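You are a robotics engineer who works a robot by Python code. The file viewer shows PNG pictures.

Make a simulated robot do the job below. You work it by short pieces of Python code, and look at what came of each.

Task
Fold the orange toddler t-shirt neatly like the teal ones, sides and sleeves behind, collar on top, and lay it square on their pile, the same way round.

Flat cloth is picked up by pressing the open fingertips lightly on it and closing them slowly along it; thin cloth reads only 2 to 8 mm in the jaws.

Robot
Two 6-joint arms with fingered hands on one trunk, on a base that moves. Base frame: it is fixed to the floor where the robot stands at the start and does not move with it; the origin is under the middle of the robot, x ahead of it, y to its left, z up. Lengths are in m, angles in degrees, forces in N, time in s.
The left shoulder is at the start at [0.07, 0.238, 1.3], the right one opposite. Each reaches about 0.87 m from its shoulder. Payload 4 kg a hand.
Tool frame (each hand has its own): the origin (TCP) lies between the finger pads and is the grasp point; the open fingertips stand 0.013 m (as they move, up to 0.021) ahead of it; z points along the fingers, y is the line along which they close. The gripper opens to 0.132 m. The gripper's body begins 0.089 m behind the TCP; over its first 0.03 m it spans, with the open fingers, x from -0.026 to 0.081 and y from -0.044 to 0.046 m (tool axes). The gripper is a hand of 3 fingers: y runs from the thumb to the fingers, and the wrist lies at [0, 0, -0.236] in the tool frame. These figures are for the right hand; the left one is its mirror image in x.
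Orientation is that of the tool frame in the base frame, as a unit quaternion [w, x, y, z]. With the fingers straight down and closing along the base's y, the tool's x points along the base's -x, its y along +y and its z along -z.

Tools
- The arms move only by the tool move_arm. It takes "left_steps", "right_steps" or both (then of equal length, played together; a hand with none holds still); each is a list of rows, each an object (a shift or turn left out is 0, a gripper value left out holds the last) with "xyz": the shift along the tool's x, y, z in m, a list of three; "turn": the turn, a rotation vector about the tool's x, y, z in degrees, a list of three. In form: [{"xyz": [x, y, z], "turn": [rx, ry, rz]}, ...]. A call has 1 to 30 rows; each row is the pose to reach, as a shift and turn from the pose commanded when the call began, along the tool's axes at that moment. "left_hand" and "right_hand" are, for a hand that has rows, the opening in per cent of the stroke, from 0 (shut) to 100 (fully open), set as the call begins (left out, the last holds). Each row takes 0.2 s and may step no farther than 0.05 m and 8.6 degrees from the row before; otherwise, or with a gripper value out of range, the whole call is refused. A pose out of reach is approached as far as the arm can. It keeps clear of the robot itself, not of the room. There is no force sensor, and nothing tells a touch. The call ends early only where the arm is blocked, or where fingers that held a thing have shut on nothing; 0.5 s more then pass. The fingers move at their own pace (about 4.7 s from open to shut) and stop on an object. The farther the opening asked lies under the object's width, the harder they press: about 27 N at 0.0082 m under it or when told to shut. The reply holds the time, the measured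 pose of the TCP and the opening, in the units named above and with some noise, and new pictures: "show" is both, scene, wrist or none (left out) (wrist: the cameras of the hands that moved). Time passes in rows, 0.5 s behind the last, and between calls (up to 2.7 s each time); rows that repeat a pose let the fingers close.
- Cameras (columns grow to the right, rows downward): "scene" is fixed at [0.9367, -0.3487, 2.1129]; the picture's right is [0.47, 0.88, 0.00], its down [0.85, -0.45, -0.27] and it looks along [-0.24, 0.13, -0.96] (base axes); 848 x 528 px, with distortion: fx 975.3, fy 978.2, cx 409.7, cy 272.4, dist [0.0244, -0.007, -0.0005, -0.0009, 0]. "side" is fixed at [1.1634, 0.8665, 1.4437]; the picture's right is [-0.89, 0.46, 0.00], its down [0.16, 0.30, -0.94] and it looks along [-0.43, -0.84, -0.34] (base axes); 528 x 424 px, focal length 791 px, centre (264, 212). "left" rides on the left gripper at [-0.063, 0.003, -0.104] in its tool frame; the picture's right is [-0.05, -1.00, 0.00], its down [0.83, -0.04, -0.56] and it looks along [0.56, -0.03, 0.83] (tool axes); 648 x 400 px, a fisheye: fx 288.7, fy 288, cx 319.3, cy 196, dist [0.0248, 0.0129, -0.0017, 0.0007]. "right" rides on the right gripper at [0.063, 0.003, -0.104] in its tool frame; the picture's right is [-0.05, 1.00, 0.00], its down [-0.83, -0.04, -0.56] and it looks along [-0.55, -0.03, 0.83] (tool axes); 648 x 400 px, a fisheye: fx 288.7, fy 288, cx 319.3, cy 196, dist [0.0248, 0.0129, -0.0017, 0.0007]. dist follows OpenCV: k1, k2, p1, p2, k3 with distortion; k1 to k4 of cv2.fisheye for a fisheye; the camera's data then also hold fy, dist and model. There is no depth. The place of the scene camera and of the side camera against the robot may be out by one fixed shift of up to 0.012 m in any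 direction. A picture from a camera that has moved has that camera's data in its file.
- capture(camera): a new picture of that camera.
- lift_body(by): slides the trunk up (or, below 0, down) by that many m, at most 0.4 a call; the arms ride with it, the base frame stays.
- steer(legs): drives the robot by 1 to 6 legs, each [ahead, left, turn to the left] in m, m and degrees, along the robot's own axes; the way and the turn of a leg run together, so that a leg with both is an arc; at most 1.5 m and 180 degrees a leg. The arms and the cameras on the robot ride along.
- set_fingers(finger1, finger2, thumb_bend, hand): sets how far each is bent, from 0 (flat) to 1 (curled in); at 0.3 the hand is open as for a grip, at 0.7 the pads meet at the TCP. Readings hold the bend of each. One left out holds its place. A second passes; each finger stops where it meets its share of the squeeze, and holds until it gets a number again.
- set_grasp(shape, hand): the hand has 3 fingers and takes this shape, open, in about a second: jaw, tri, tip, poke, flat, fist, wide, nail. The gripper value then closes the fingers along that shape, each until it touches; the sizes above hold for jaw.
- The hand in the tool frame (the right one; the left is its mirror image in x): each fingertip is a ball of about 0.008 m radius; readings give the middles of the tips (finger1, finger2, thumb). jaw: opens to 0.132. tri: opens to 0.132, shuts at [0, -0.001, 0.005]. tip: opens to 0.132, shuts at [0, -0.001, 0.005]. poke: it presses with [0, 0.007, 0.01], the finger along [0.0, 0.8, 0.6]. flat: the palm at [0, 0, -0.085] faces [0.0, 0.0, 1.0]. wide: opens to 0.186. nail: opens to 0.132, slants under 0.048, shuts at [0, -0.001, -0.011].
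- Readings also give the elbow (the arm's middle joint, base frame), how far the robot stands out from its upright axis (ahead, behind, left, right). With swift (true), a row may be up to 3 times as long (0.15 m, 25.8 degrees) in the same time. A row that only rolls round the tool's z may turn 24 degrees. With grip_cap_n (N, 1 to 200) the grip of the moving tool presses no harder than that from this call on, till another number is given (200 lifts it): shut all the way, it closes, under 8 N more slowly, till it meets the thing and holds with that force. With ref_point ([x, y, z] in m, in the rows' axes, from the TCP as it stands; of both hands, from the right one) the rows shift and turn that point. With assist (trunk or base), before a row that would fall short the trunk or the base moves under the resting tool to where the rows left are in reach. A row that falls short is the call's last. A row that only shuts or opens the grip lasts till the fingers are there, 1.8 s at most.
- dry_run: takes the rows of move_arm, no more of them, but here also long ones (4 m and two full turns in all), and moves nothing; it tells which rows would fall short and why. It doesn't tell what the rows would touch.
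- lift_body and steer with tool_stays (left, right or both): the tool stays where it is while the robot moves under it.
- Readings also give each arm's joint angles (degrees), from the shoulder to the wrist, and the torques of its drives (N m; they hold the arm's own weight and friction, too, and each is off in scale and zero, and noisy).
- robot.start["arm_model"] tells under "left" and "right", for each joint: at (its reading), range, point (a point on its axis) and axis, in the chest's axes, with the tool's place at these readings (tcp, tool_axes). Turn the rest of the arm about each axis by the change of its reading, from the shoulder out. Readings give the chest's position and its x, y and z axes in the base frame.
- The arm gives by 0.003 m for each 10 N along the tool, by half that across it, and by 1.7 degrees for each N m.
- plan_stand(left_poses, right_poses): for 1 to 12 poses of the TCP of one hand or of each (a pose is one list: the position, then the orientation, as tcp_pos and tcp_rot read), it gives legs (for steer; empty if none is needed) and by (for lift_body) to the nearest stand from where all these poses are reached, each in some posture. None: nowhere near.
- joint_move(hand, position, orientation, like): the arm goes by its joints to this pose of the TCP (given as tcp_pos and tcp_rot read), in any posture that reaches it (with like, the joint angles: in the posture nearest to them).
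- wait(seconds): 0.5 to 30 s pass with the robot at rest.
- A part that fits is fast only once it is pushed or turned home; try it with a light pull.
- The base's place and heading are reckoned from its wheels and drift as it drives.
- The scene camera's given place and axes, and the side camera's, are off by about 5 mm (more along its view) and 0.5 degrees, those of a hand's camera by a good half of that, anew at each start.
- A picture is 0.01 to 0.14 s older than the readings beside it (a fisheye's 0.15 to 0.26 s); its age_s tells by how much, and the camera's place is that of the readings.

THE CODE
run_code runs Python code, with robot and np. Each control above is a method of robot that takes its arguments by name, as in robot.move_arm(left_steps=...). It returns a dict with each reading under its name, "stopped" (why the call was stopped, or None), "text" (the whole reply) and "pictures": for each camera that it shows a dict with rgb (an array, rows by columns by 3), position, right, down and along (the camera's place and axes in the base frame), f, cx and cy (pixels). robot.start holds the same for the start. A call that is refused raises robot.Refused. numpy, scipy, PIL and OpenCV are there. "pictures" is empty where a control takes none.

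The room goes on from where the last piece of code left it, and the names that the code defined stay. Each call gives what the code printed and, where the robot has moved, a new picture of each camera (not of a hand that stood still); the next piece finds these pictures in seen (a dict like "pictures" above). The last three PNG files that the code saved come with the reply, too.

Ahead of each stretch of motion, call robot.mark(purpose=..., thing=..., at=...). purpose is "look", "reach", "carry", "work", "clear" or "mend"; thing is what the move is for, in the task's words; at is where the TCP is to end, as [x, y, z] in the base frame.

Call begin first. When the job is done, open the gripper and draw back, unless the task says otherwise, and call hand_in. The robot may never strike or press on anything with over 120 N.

Request:
begin()

```text
The code runs in /workdir/runs/start0.
time: 0.0
left_tcp_pos: [0.6565, 0.237, 1.0145]
left_tcp_rot: [0.0, 0.0, 1.0, 0.001]
left_finger_gap: 0.1319
left_shape: jaw
left_bend: [0.3, 0.3, 0.3]
left_fingertips: [[-0.0121, 0.0741, 0.0054], [0.0107, 0.0741, 0.005], [-0.0002, -0.0747, 0.0047]]
left_joint angles: [56.6, 0.0, 0.0, 58.1, 0.0, -114.6, 90.0]
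left_joint torques: [16.95, -0.71, 0.2, 5.86, 0.08, -0.19, -0.12]
left_elbow: [0.354, 0.238, 1.148]
right_tcp_pos: [0.394, -0.4046, 1.1028]
right_tcp_rot: [0.0, 0.0, 1.0, 0.001]
right_finger_gap: 0.1319
right_shape: jaw
right_bend: [0.3, 0.3, 0.3]
right_fingertips: [[0.0117, 0.0736, 0.005], [-0.0115, 0.0741, 0.0049], [0.0007, -0.075, 0.0036]]
right_joint angles: [-5.7, 113.7, 0.0, 121.5, -72.5, 72.8, 120.0]
right_joint torques: [7.52, 10.99, 0.21, -2.14, 0.08, 0.07, 0.02]
right_elbow: [0.113, -0.531, 1.425]
trunk travel left (down, up): [-0.745, 0.195]
robot x, y, heading: [0.0015, -0.0017, -0.0]
stands out: [0.74, 0.24, 0.32, 0.61]
chest position: [0.0036, -0.0012, 1.2995]
chest axes: [[1.0, 0.0, -0.0028], [0.0, 1.0, 0.0009], [0.0028, -0.0009, 1.0]]
at 0 s; pictures: scene, right, left, side
```

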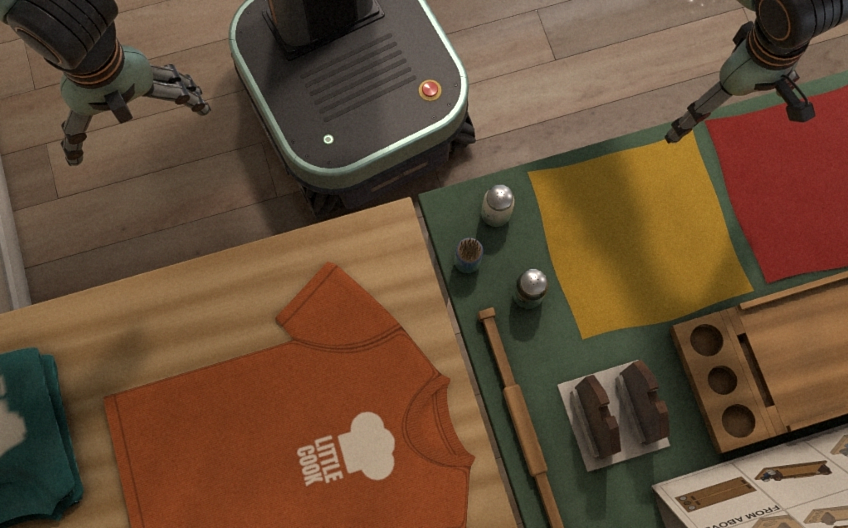

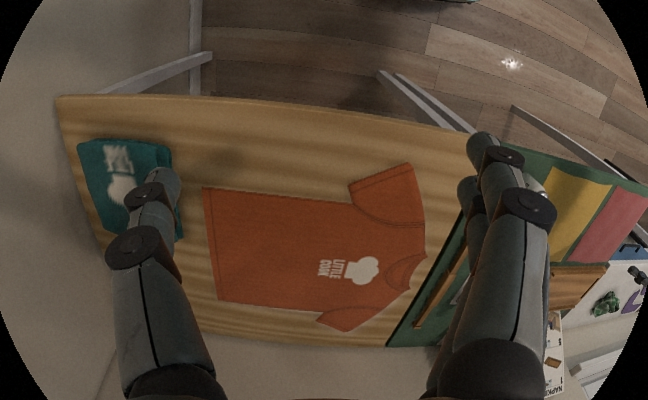

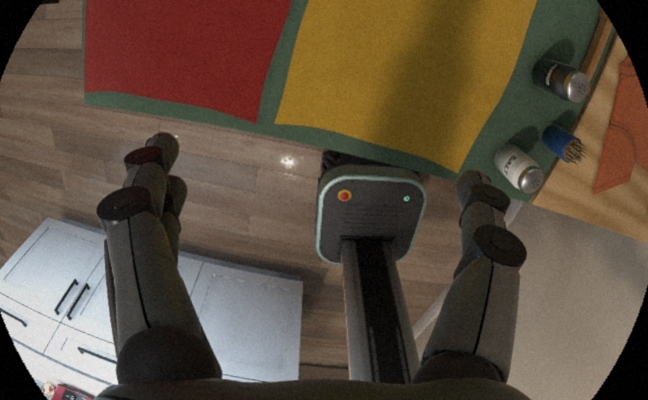

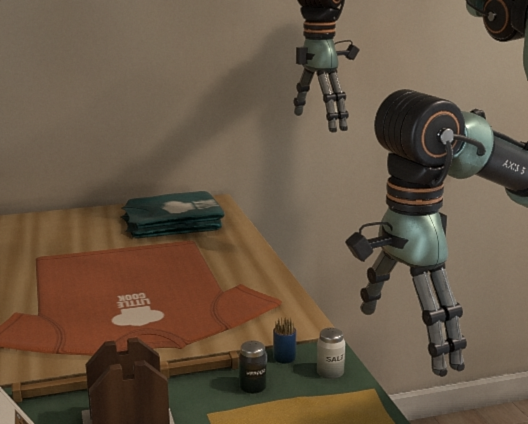

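```python
import cv2, os
from PIL import Image
print(os.getcwd())
print(robot.start.keys())
P=robot.start['pictures']
for k,v in P.items():
    print(k,{a:(b if a!='rgb' else b.shape) for a,b in v.items()})
print(robot.start['arm_model'])
def save(name,img,s=2):
    Image.fromarray(cv2.resize(img,None,fx=s,fy=s,interpolation=cv2.INTER_CUBIC)).save(name)
save('a_scene.png',P['scene']['rgb'],2)
save('a_right.png',P['right']['rgb'],3)
save('a_side.png',P['side']['rgb'],3)
```

```text
/workdir/runs/start0
dict_keys(['stopped', 'text', 'time', 'left_tcp_pos', 'left_tcp_rot', 'left_finger_gap', 'left_shape', 'left_bend', 'left_fingertips', 'left_joint angles', 'left_joint torques', 'left_elbow', 'right_tcp_pos', 'right_tcp_rot', 'right_finger_gap', 'right_shape', 'right_bend', 'right_fingertips', 'right_joint angles', 'right_joint torques', 'right_elbow', 'trunk travel left (down, up)', 'robot x, y, heading', 'stands out', 'chest position', 'chest axes', 'pictures', 'arm_model'])
scene {'position': array([ 0.9367, -0.3487,  2.1129]), 'right': array([0.4704, 0.8825, 0.    ]), 'down': array([ 0.8494, -0.4528, -0.2711]), 'along': array([-0.2393,  0.1275, -0.9625]), 'f': 975.3, 'cx': 409.7, 'cy': 272.4, 'fy': 978.2, 'dist': array([ 0.0244, -0.007 , -0.0005, -0.0009,  0.    ]), 'model': 'radial', 'age_s': 0.119, 'rgb': (528, 848, 3)}
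right {'position': array([ 0.3307, -0.4019,  1.2072]), 'right': array([0.0509, 0.9987, 0.0032]), 'down': array([ 0.8309, -0.0442,  0.5547]), 'along': array([ 0.5541, -0.0255, -0.8321]), 'f': 288.7, 'cx': 319.3, 'cy': 196.0, 'fy': 288.0, 'dist': array([ 0.0248,  0.0129, -0.0017,  0.0007]), 'model': 'fisheye', 'age_s': 0.214, 'rgb': (400, 648, 3)}
left {'position': array([0.7184, 0.2401, 1.1172]), 'right': array([ 0.0536, -0.9986, -0.0031]), 'down': array([-0.83  , -0.0462,  0.5558]), 'along': array([-0.5552, -0.0272, -0.8313]), 'f': 288.7, 'cx': 319.3, 'cy': 196.0, 'fy': 288.0, 'dist': array([ 0.0248,  0.0129, -0.0017,  0.0007]), 'model': 'fisheye', 'age_s': 0.242, 'rgb': (400, 648, 3)}
side {'position': array([1.1634, 0.8665, 1.4437]), 'right': array([-0.8897,  0.4566,  0.    ]), 'down': array([ 0.1565,  0.3049, -0.9394]), 'along': array([-0.4289, -0.8358, -0.3427]), 'f': 791.2, 'cx': 264.0, 'cy': 212.0, 'age_s': 0.11, 'rgb': (424, 528, 3)}
{'left': {'at': [56.59, 0.01, 0.0, 58.09, -0.04, -114.56, 90.02], 'range': [[-66.0, 170.0], [-23.0, 147.0], [0.0, 0.0], [2.0, 144.0], [-164.0, 164.0], [-115.0, 115.0], [-172.0, 172.0]], 'point': [[0.0664, 0.1691, 0.0005], [0.0664, 0.2389, 0.0004], [0.1468, 0.2389, -0.0523], [0.3508, 0.2388, -0.1503], [0.455, 0.2389, -0.1351], [0.6497, 0.239, -0.045], [0.65, 0.239, -0.1]], 'axis': [[0.0, -1.0, 0.0009], [0.5483, 0.0008, 0.8363], [0.0, 0.0, 0.0], [0.0002, -1.0, 0.0008], [-0.9075, -0.0005, -0.42], [0.0005, -1.0, 0.0002], [-0.0048, 0.0002, 1.0]], 'slides': [False, False, False, False, False, False, False], 'tcp': [0.6508, 0.2389, -0.2813], 'tool_axes': [[-1.0, -0.0008, -0.0048], [-0.0008, 1.0, -0.0002], [0.0048, -0.0002, -1.0]]}, 'right': {'at': [-5.7, 113.65, 0.0, 121.47, -72.46, 72.8, 120.01], 'range': [[-66.0, 170.0], [-23.0, 147.0], [0.0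, 0.0], [2.0, 144.0], [-164.0, 164.0], [-115.0, 115.0], [-172.0, 172.0]], 'point': [[0.0664, -0.1667, 0.0008], [0.0664, -0.2365, 0.0008], [0.0701, -0.3245, 0.0393], [0.1086, -0.53, 0.1262], [0.2088, -0.5051, 0.1055], [0.3865, -0.4026, 0.0431], [0.3868, -0.4026, -0.0119]], 'axis': [[0.0, -1.0, 0.0009], [-0.9953, 0.0001, 0.0965], [0.0, 0.0, 0.0], [0.0884, 0.402, 0.9114], [0.8287, 0.4779, -0.2912], [-0.5003, 0.8658, -0.0028], [0.0055, 0.0, -1.0]], 'slides': [False, False, False, False, False, False, False], 'tcp': [0.3878, -0.4026, -0.1933], 'tool_axes': [[-1.0, -0.0003, -0.0055], [-0.0003, 1.0, 0.0], [0.0055, 0.0, -1.0]]}}
at 0 s; pictures: a_scene.png, a_right.png, a_side.png
```

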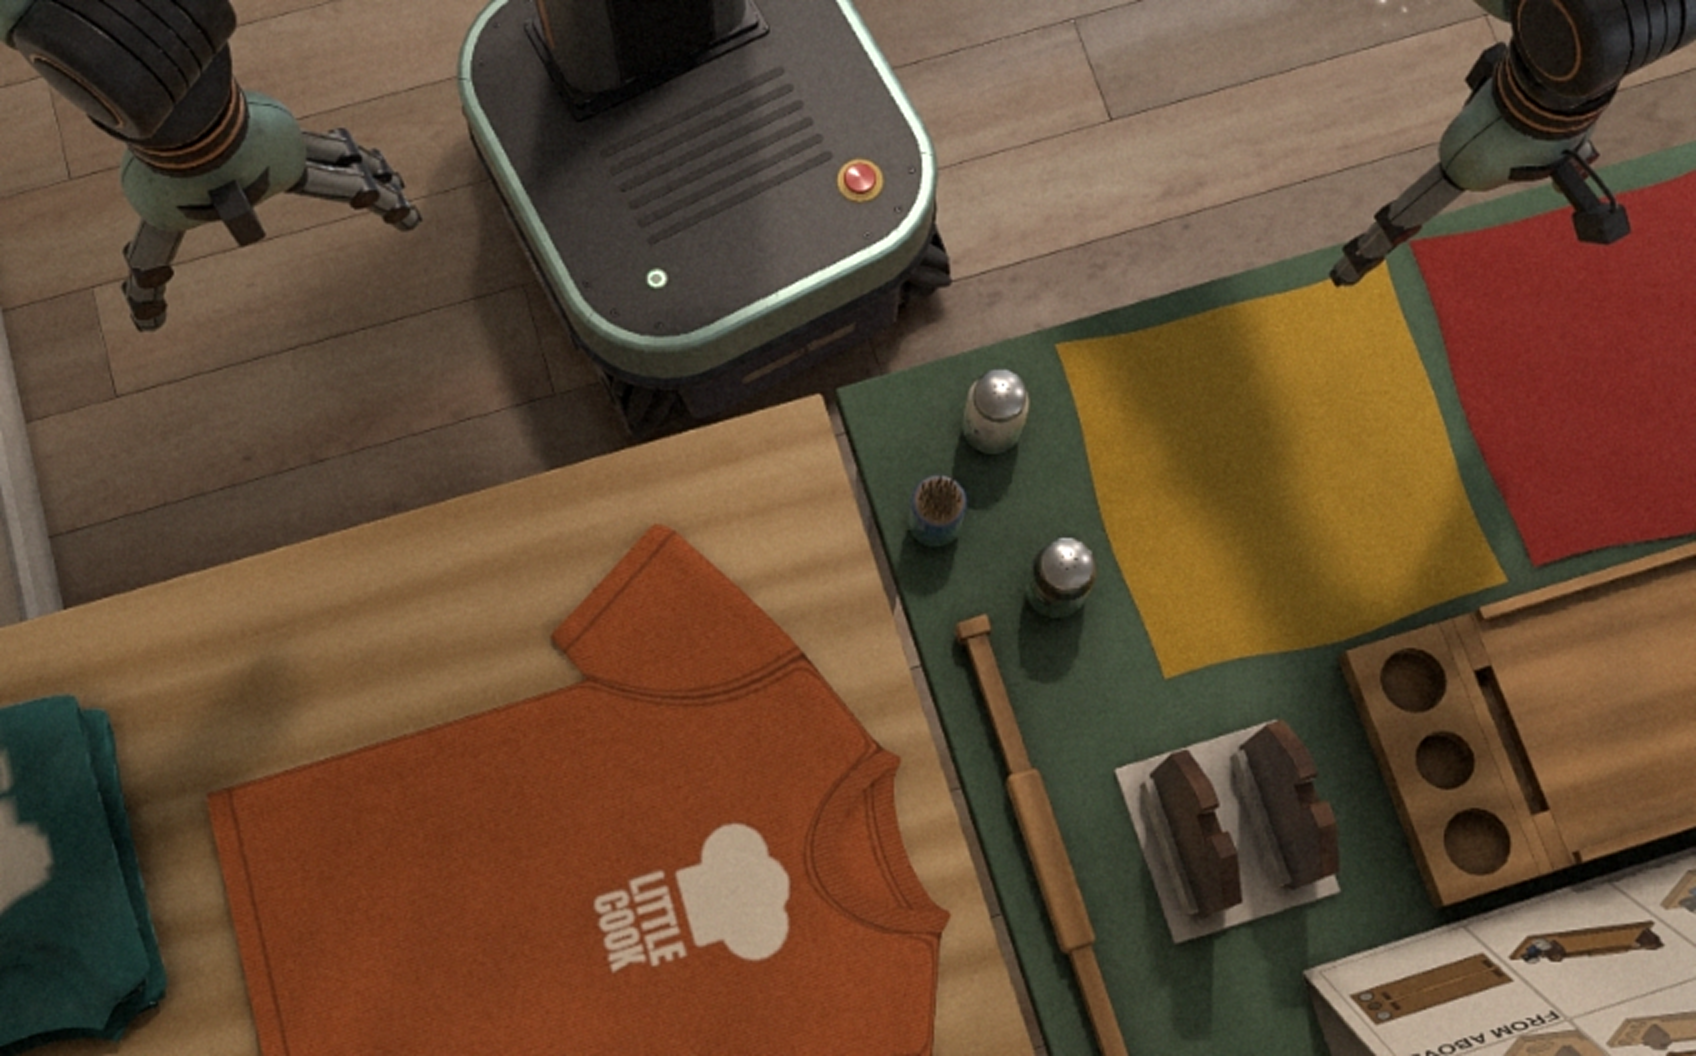

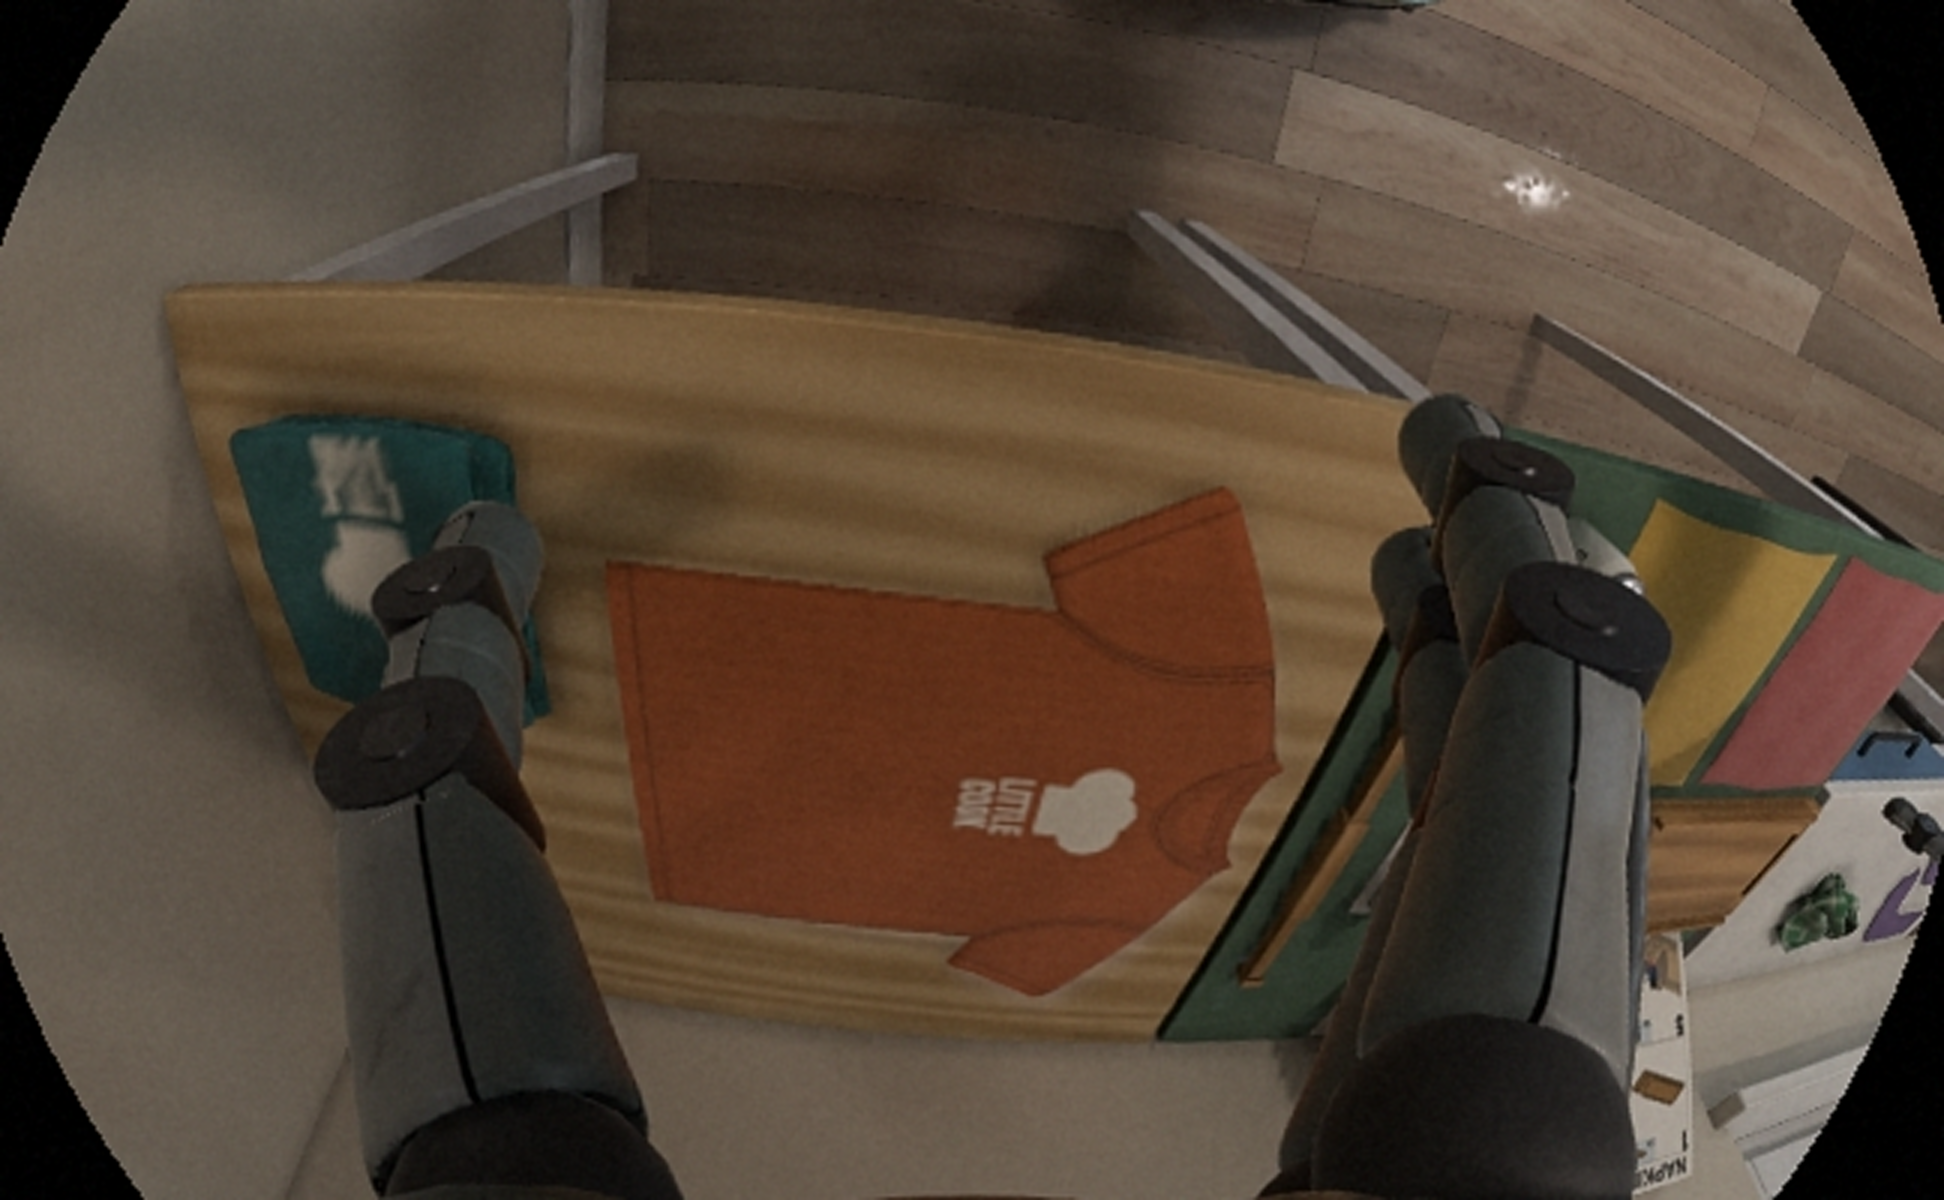

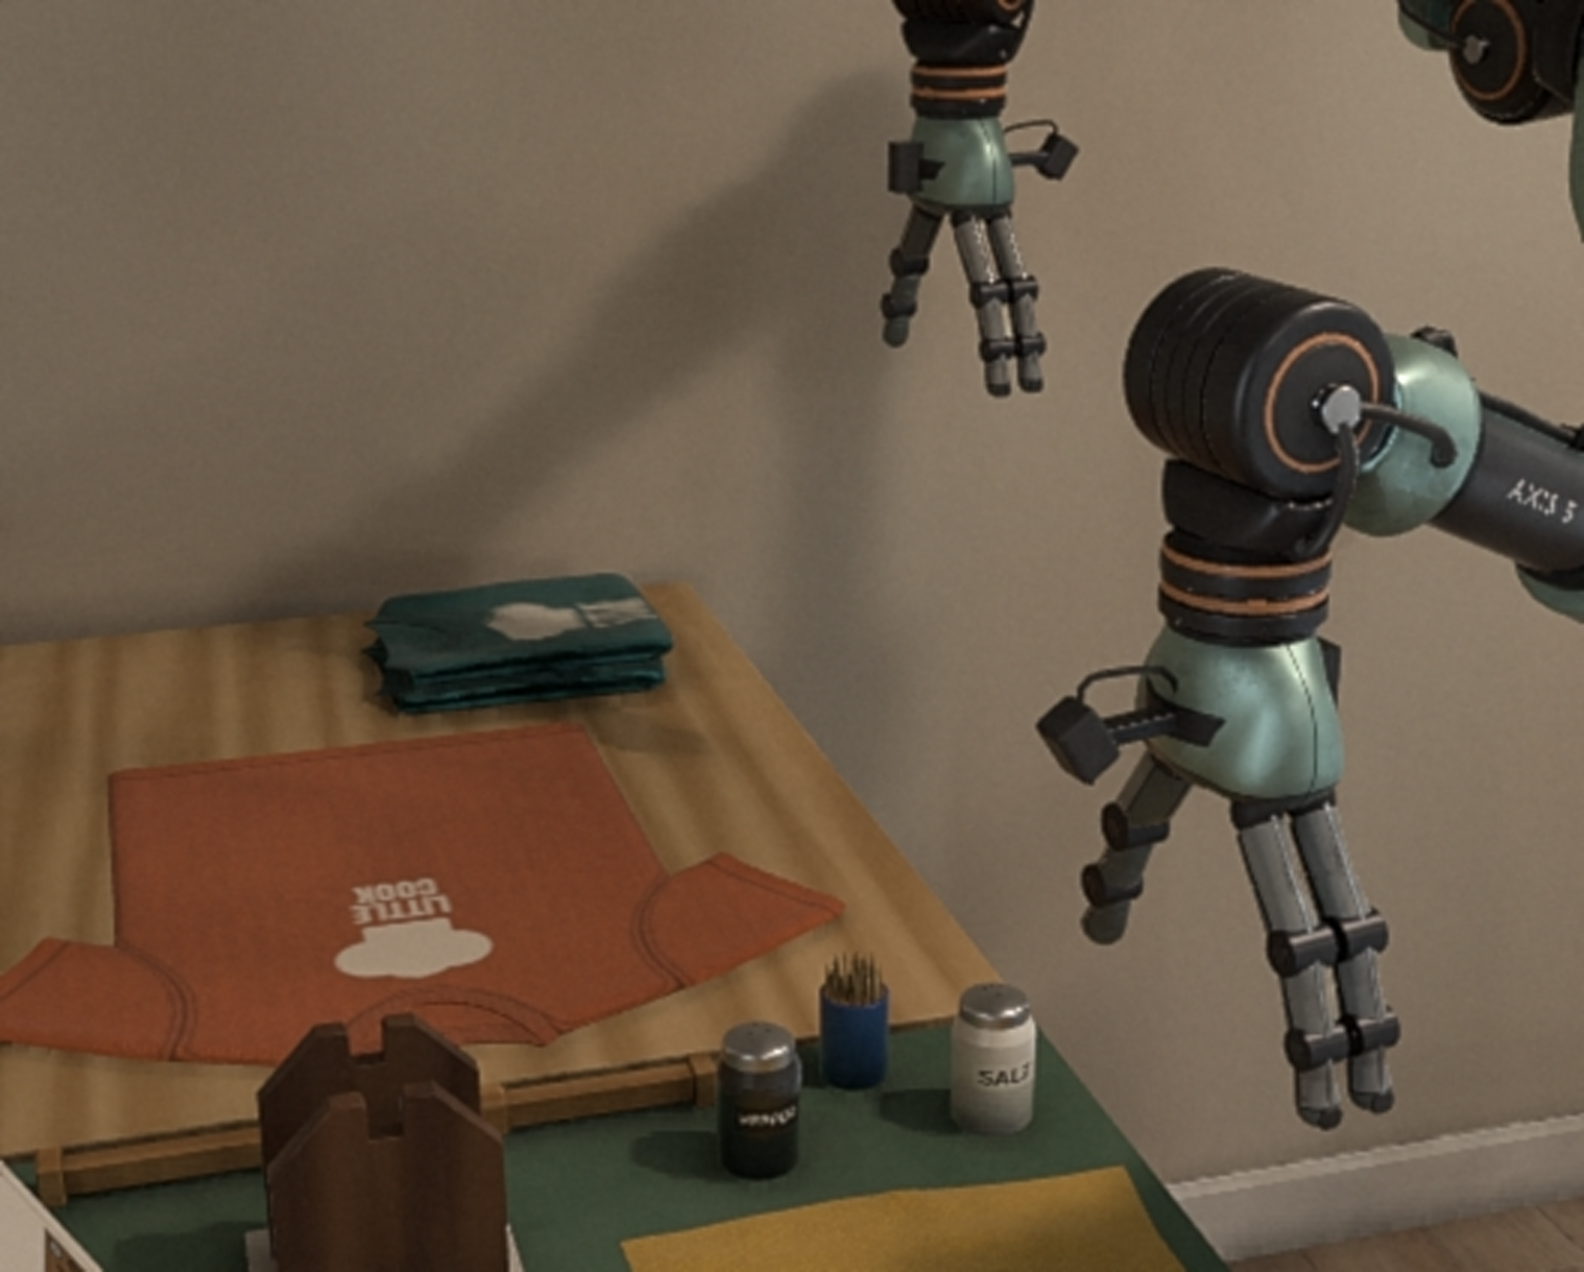

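```python
def ray(c,u,v):
    K=np.array([[c['f'],0,c['cx']],[0,c.get('fy',c['f']),c['cy']],[0,0,1.]])
    p=np.array([[[u,v]]],float)
    m=c.get('model')
    if m=='fisheye': q=cv2.fisheye.undistortPoints(p,K,np.array(c['dist'],float))[0,0]
    elif m=='radial': q=cv2.undistortPoints(p,K,np.array(c['dist'],float))[0,0]
    else: q=np.array([(u-c['cx'])/c['f'],(v-c['cy'])/c['f']])
    d=q[0]*np.array(c['right'])+q[1]*np.array(c['down'])+np.array(c['along'])
    return np.array(c['position']),d/np.linalg.norm(d)
def proj(c,X):
    X=np.atleast_2d(np.array(X,float))-np.array(c['position'])
    x=X@c['right'];y=X@c['down'];z=X@c['along']
    m=c.get('model'); fy=c.get('fy',c['f'])
    if m=='fisheye':
        r=np.hypot(x,y)+1e-12; th=np.arctan2(r,z); k=c['dist']
        td=th*(1+k[0]*th**2+k[1]*th**4+k[2]*th**6+k[3]*th**8)
        a=x/r*td;b=y/r*td
    else:
        a=x/z;b=y/z
        if m=='radial':
            k=c['dist'];r2=a*a+b*b;s=1+k[0]*r2+k[1]*r2*r2+k[4]*r2**3
            a,b=a*s+2*k[2]*a*b+k[3]*(r2+2*a*a), b*s+k[2]*(r2+2*b*b)+2*k[3]*a*b
    return np.stack([a*c['f']+c['cx'],b*fy+c['cy']],-1)
def tri(obs):
    A=np.zeros((3,3));b=np.zeros(3);R=[]
    for c,u,v in obs:
        o,d=ray(c,u,v);M=np.eye(3)-np.outer(d,d);A+=M;b+=M@o;R.append((o,M))
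    X=np.linalg.solve(A,b)
    return X,[round(float(np.linalg.norm(M@(X-o))),4) for o,M in R]
def onz(c,u,v,z):
    o,d=ray(c,u,v);return o+d*(z-o[2])/d[2]
def un(u,v,s): return ((u+0.5)/s-0.5,(v+0.5)/s-0.5)
S,R_,D=P['scene'],P['right'],P['side']
pts={'hem_near':((208,795),(607,562),(583,724)),
'pit_near':((586,680),(1057,610),(668,876)),
'slv_near_lo':((552,637),(1044,555),(722,853)),
'slv_near_hi':((664,524),(1228,487),(846,908)),
'neck_near':((900,762),(1282,768),(547,1046)),
'sh_near':((805,655),(1274,672),(686,987)),
'neck_far':((950,914),(1230,866),None),
'hem_far':(None,(655,900),(109,773)),
'slv_far_lo':(None,(947,962),(45,939)),
'pit_far':(None,(968,936),(115,946)),
'tbl_corner':(None,(166,296),(690,585)),
}
np.set_printoptions(precision=4,suppress=True)
for k,(a,b,c) in pts.items():
    obs=[]
    if a: obs.append((S,*un(*a,2)))
    if b: obs.append((R_,*un(*b,3)))
    if c: obs.append((D,*un(*c,3)))
    print(k,*tri(obs))
    if a and b: print('    S+R',*tri(obs[:2]))
```

```text
hem_near [ 0.5716 -0.6194  0.7975] [0.0022, 0.0018, 0.0015]
    S+R [ 0.5712 -0.6185  0.8012] [0.0013, 0.0013]
pit_near [ 0.6204 -0.3599  0.7977] [0.0021, 0.0016, 0.0014]
    S+R [ 0.6192 -0.36    0.8005] [0.0013, 0.0013]
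slv_near_lo [ 0.5811 -0.3674  0.8009] [0.0013, 0.0011, 0.0004]
    S+R [ 0.5813 -0.3675  0.8009] [0.0012, 0.0012]
slv_near_hi [ 0.5451 -0.2649  0.7989] [0.001, 0.0013, 0.0017]
    S+R [ 0.5445 -0.2642  0.7972] [0.0004, 0.0004]
neck_near [ 0.7681 -0.1962  0.7979] [0.0026, 0.002, 0.001]
    S+R [ 0.769  -0.196   0.7967] [0.0022, 0.0022]
sh_near [ 0.6745 -0.2194  0.8005] [0.0013, 0.0011, 0.0008]
    S+R [ 0.6745 -0.2198  0.8018] [0.001, 0.001]
neck_far [ 0.8743 -0.2168  0.7995] [0.0009, 0.0009]
    S+R [ 0.8743 -0.2168  0.7995] [0.0009, 0.0009]
hem_far [ 0.8976 -0.6807  0.799 ] [0.0012, 0.0012]
slv_far_lo [ 0.9849 -0.4437  0.8012] [0.0011, 0.0011]
pit_far [ 0.9492 -0.4239  0.7976] [0.0015, 0.0015]
tbl_corner [ 0.3622 -0.8929  0.7887] [0.0026, 0.0026]
at 0 s; pictures: none, as the robot has not moved
```

```python
def ortho(c,z,xr=(0.3,1.2),yr=(-1.1,0.0),res=0.001,grid=0.05):
    # picture up = +x, picture right = -y  (as the robot sees it)
    xs=np.arange(xr[1],xr[0],-res); ys=np.arange(yr[1],yr[0],-res)
    Xg,Yg=np.meshgrid(xs,ys,indexing='ij')
    uv=proj(c,np.stack([Xg.ravel(),Yg.ravel(),np.full(Xg.size,z)],1)).reshape(*Xg.shape,2).astype(np.float32)
    im=cv2.remap(c['rgb'],uv[...,0],uv[...,1],cv2.INTER_CUBIC)
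    im=np.clip(im.astype(float)*1.35,0,255).astype(np.uint8)
    if grid:
        ov=im.copy()
        for x in np.arange(np.ceil(xr[0]/grid)*grid,xr[1],grid):
            r=int(round((xr[1]-x)/res)); cv2.line(ov,(0,r),(im.shape[1],r),(255,255,255),1)
        for y in np.arange(np.ceil(yr[0]/grid)*grid,yr[1],grid):
            q=int(round((yr[1]-y)/res)); cv2.line(ov,(q,0),(q,im.shape[0]),(255,255,255),1)
        im=cv2.addWeighted(ov,0.25,im,0.75,0)
        for x in np.arange(np.ceil(xr[0]/grid)*grid,xr[1],grid):
            r=int(round((xr[1]-x)/res)); cv2.putText(im,'%.2f'%x,(0,r+4),0,0.4,(255,255,0),1)
        for y in np.arange(np.ceil(yr[0]/grid)*grid,yr[1],grid):
            q=int(round((yr[1]-y)/res)); cv2.putText(im,'%.2f'%y,(q-20,12),0,0.4,(255,255,0),1)
    return im
Image.fromarray(ortho(S,0.798,res=0.0008)).save('o_s.png')
Image.fromarray(ortho(R_,0.798,res=0.0008)).save('o_r.png')
Image.fromarray(ortho(D,0.798,res=0.0008)).save('o_d.png')
```

```text
at 0 s; pictures: o_s.png, o_r.png, o_d.png
```

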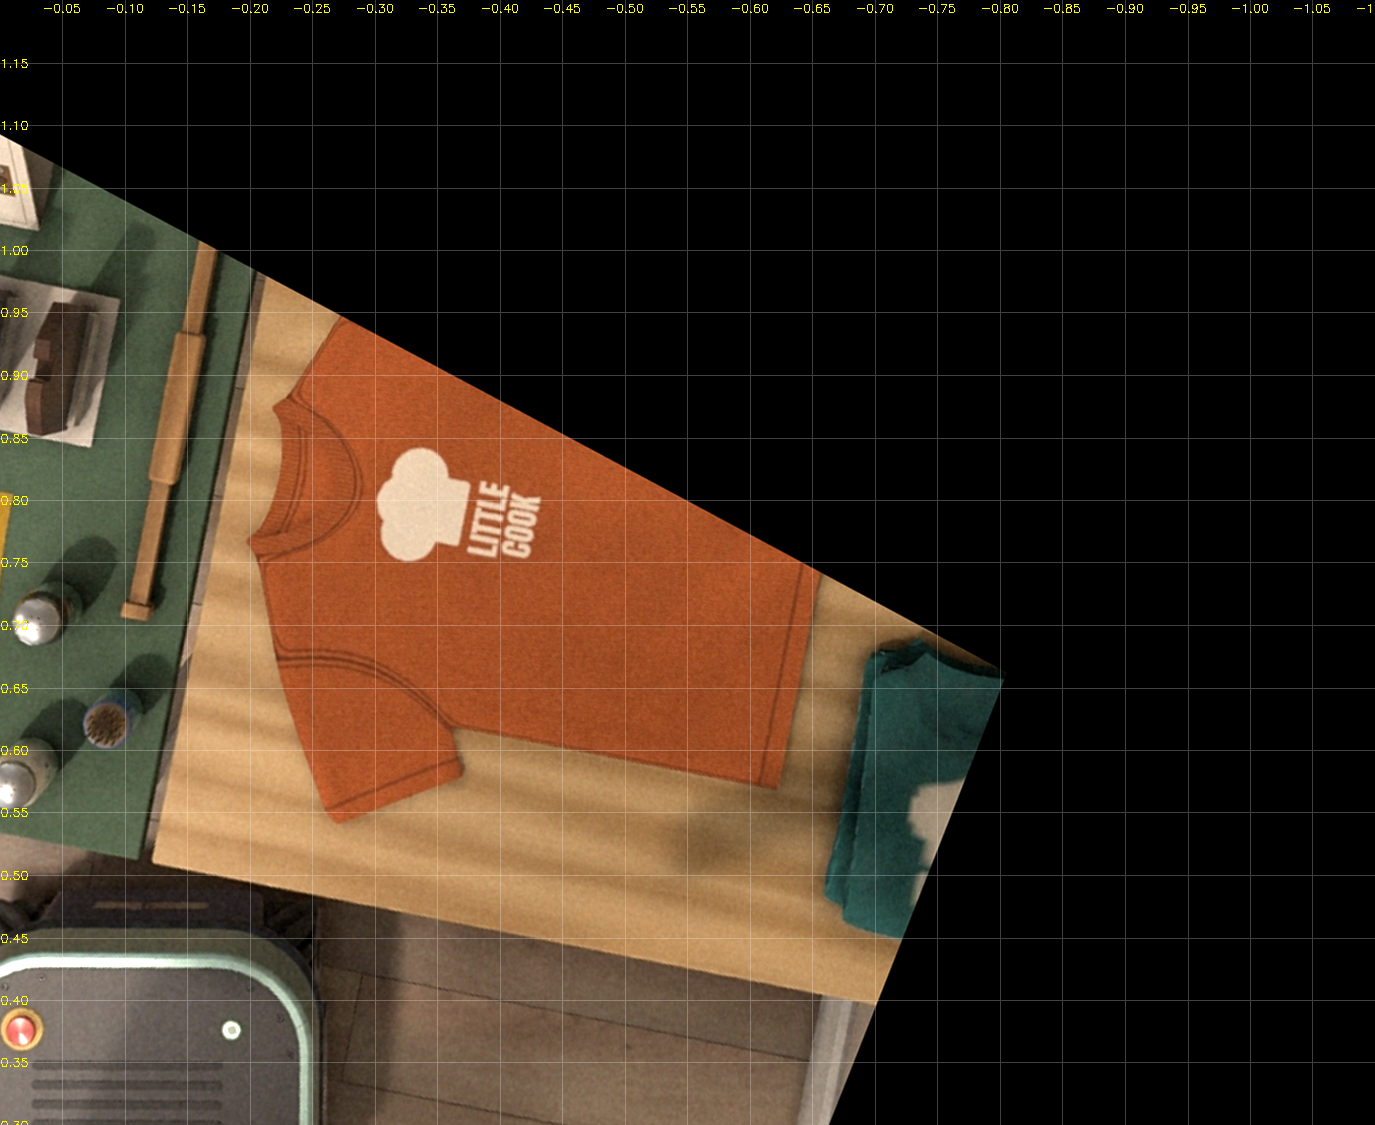

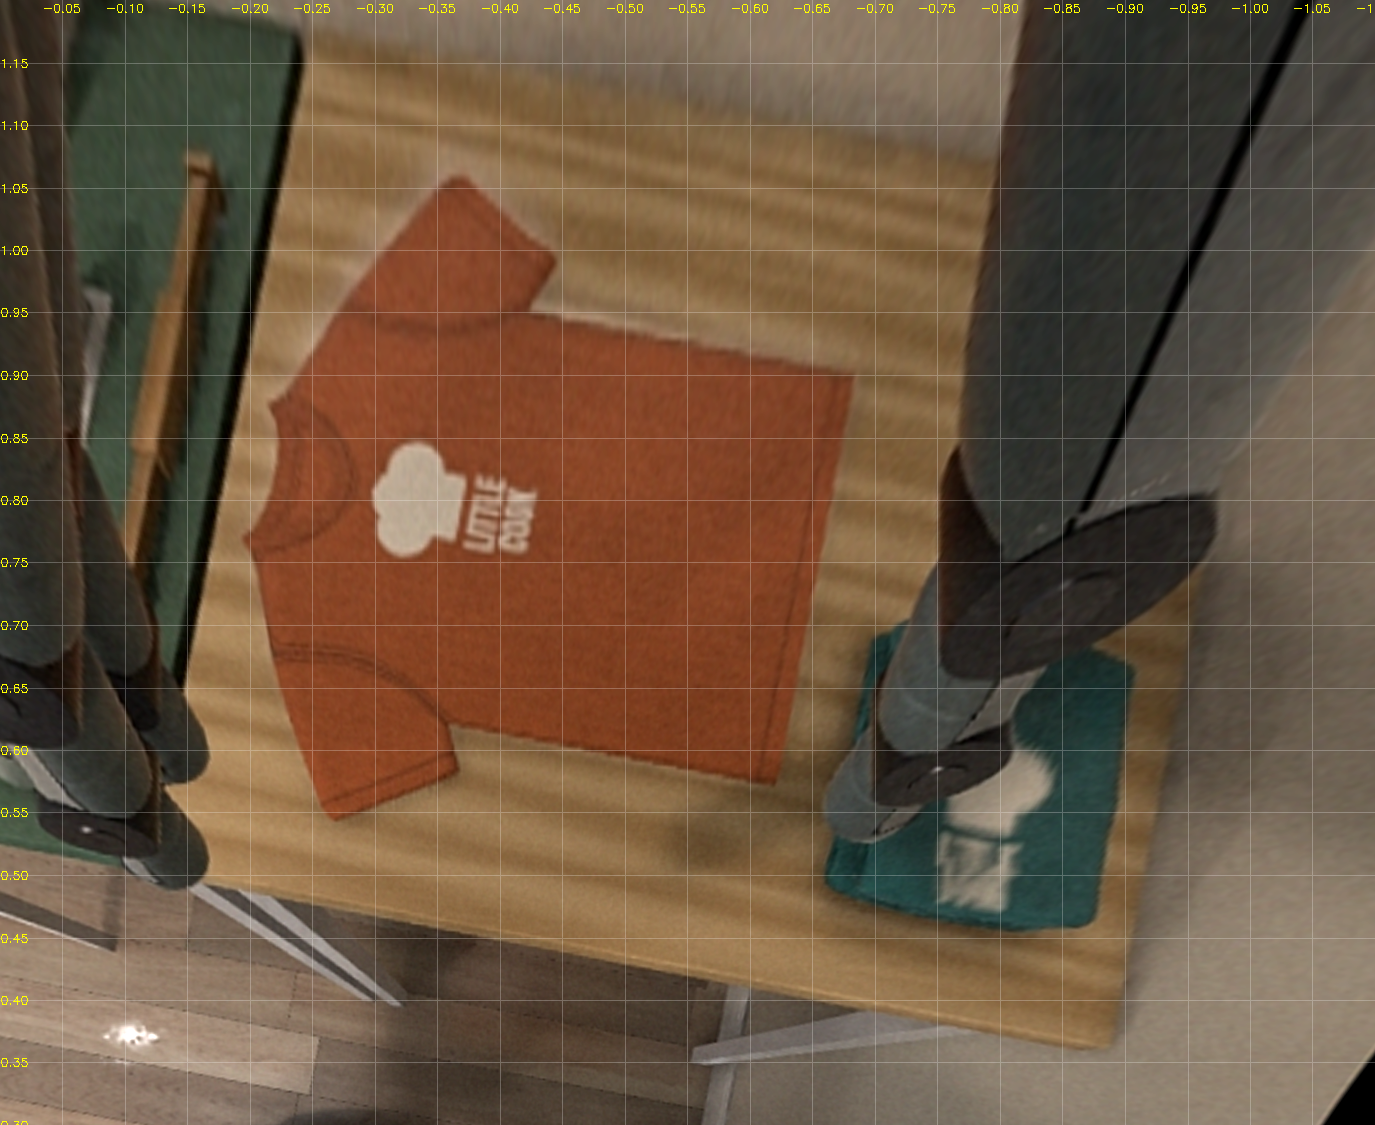

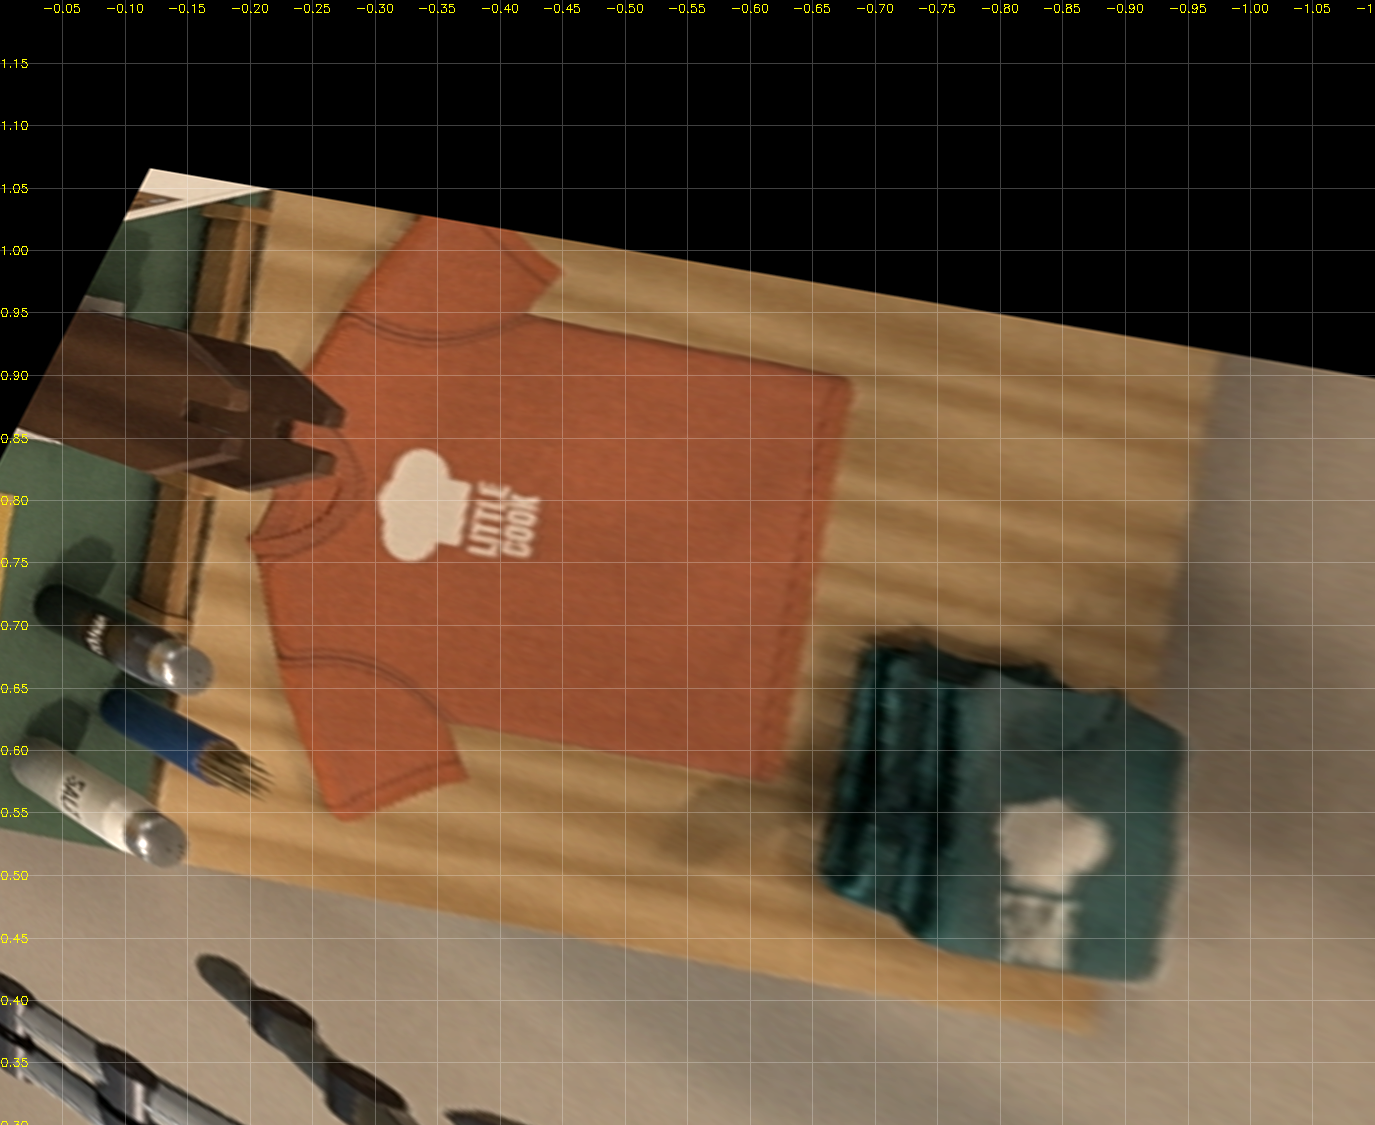

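```python
import time
def avg(cam,n=5):
    cs=[]
    for i in range(n):
        r=robot.capture(camera=cam); cs.append(r['pictures'][cam])
    c=dict(cs[-1]); c['rgb']=np.mean([x['rgb'].astype(float) for x in cs],0).round().astype(np.uint8)
    c['position']=np.mean([x['position'] for x in cs],0)
    return c,r
t=time.time()
D2,r=avg('side',5); S2,_=avg('scene',3); R2,_=avg('right',3)
print(time.time()-t, r.keys(), r['text'])
def crop(c,box,s,g=1.0):
    u0,v0,u1,v1=box
    im=cv2.resize(c['rgb'][v0:v1,u0:u1],None,fx=s,fy=s,interpolation=cv2.INTER_CUBIC)
    return (255*(im/255.)**g).astype(np.uint8)
Image.fromarray(crop(D2,(100,170,260,260),10,0.6)).save('c1.png')
Image.fromarray(crop(R2,(40,30,240,270),5,0.6)).save('c2.png')
Image.fromarray(crop(S2,(0,300,160,528),5,0.6)).save('c3.png')
```

```text
4.644504070281982 dict_keys(['stopped', 'text', 'taken', 'pictures']) taken
at 0 s; pictures: c1.png, c2.png, c3.png
```

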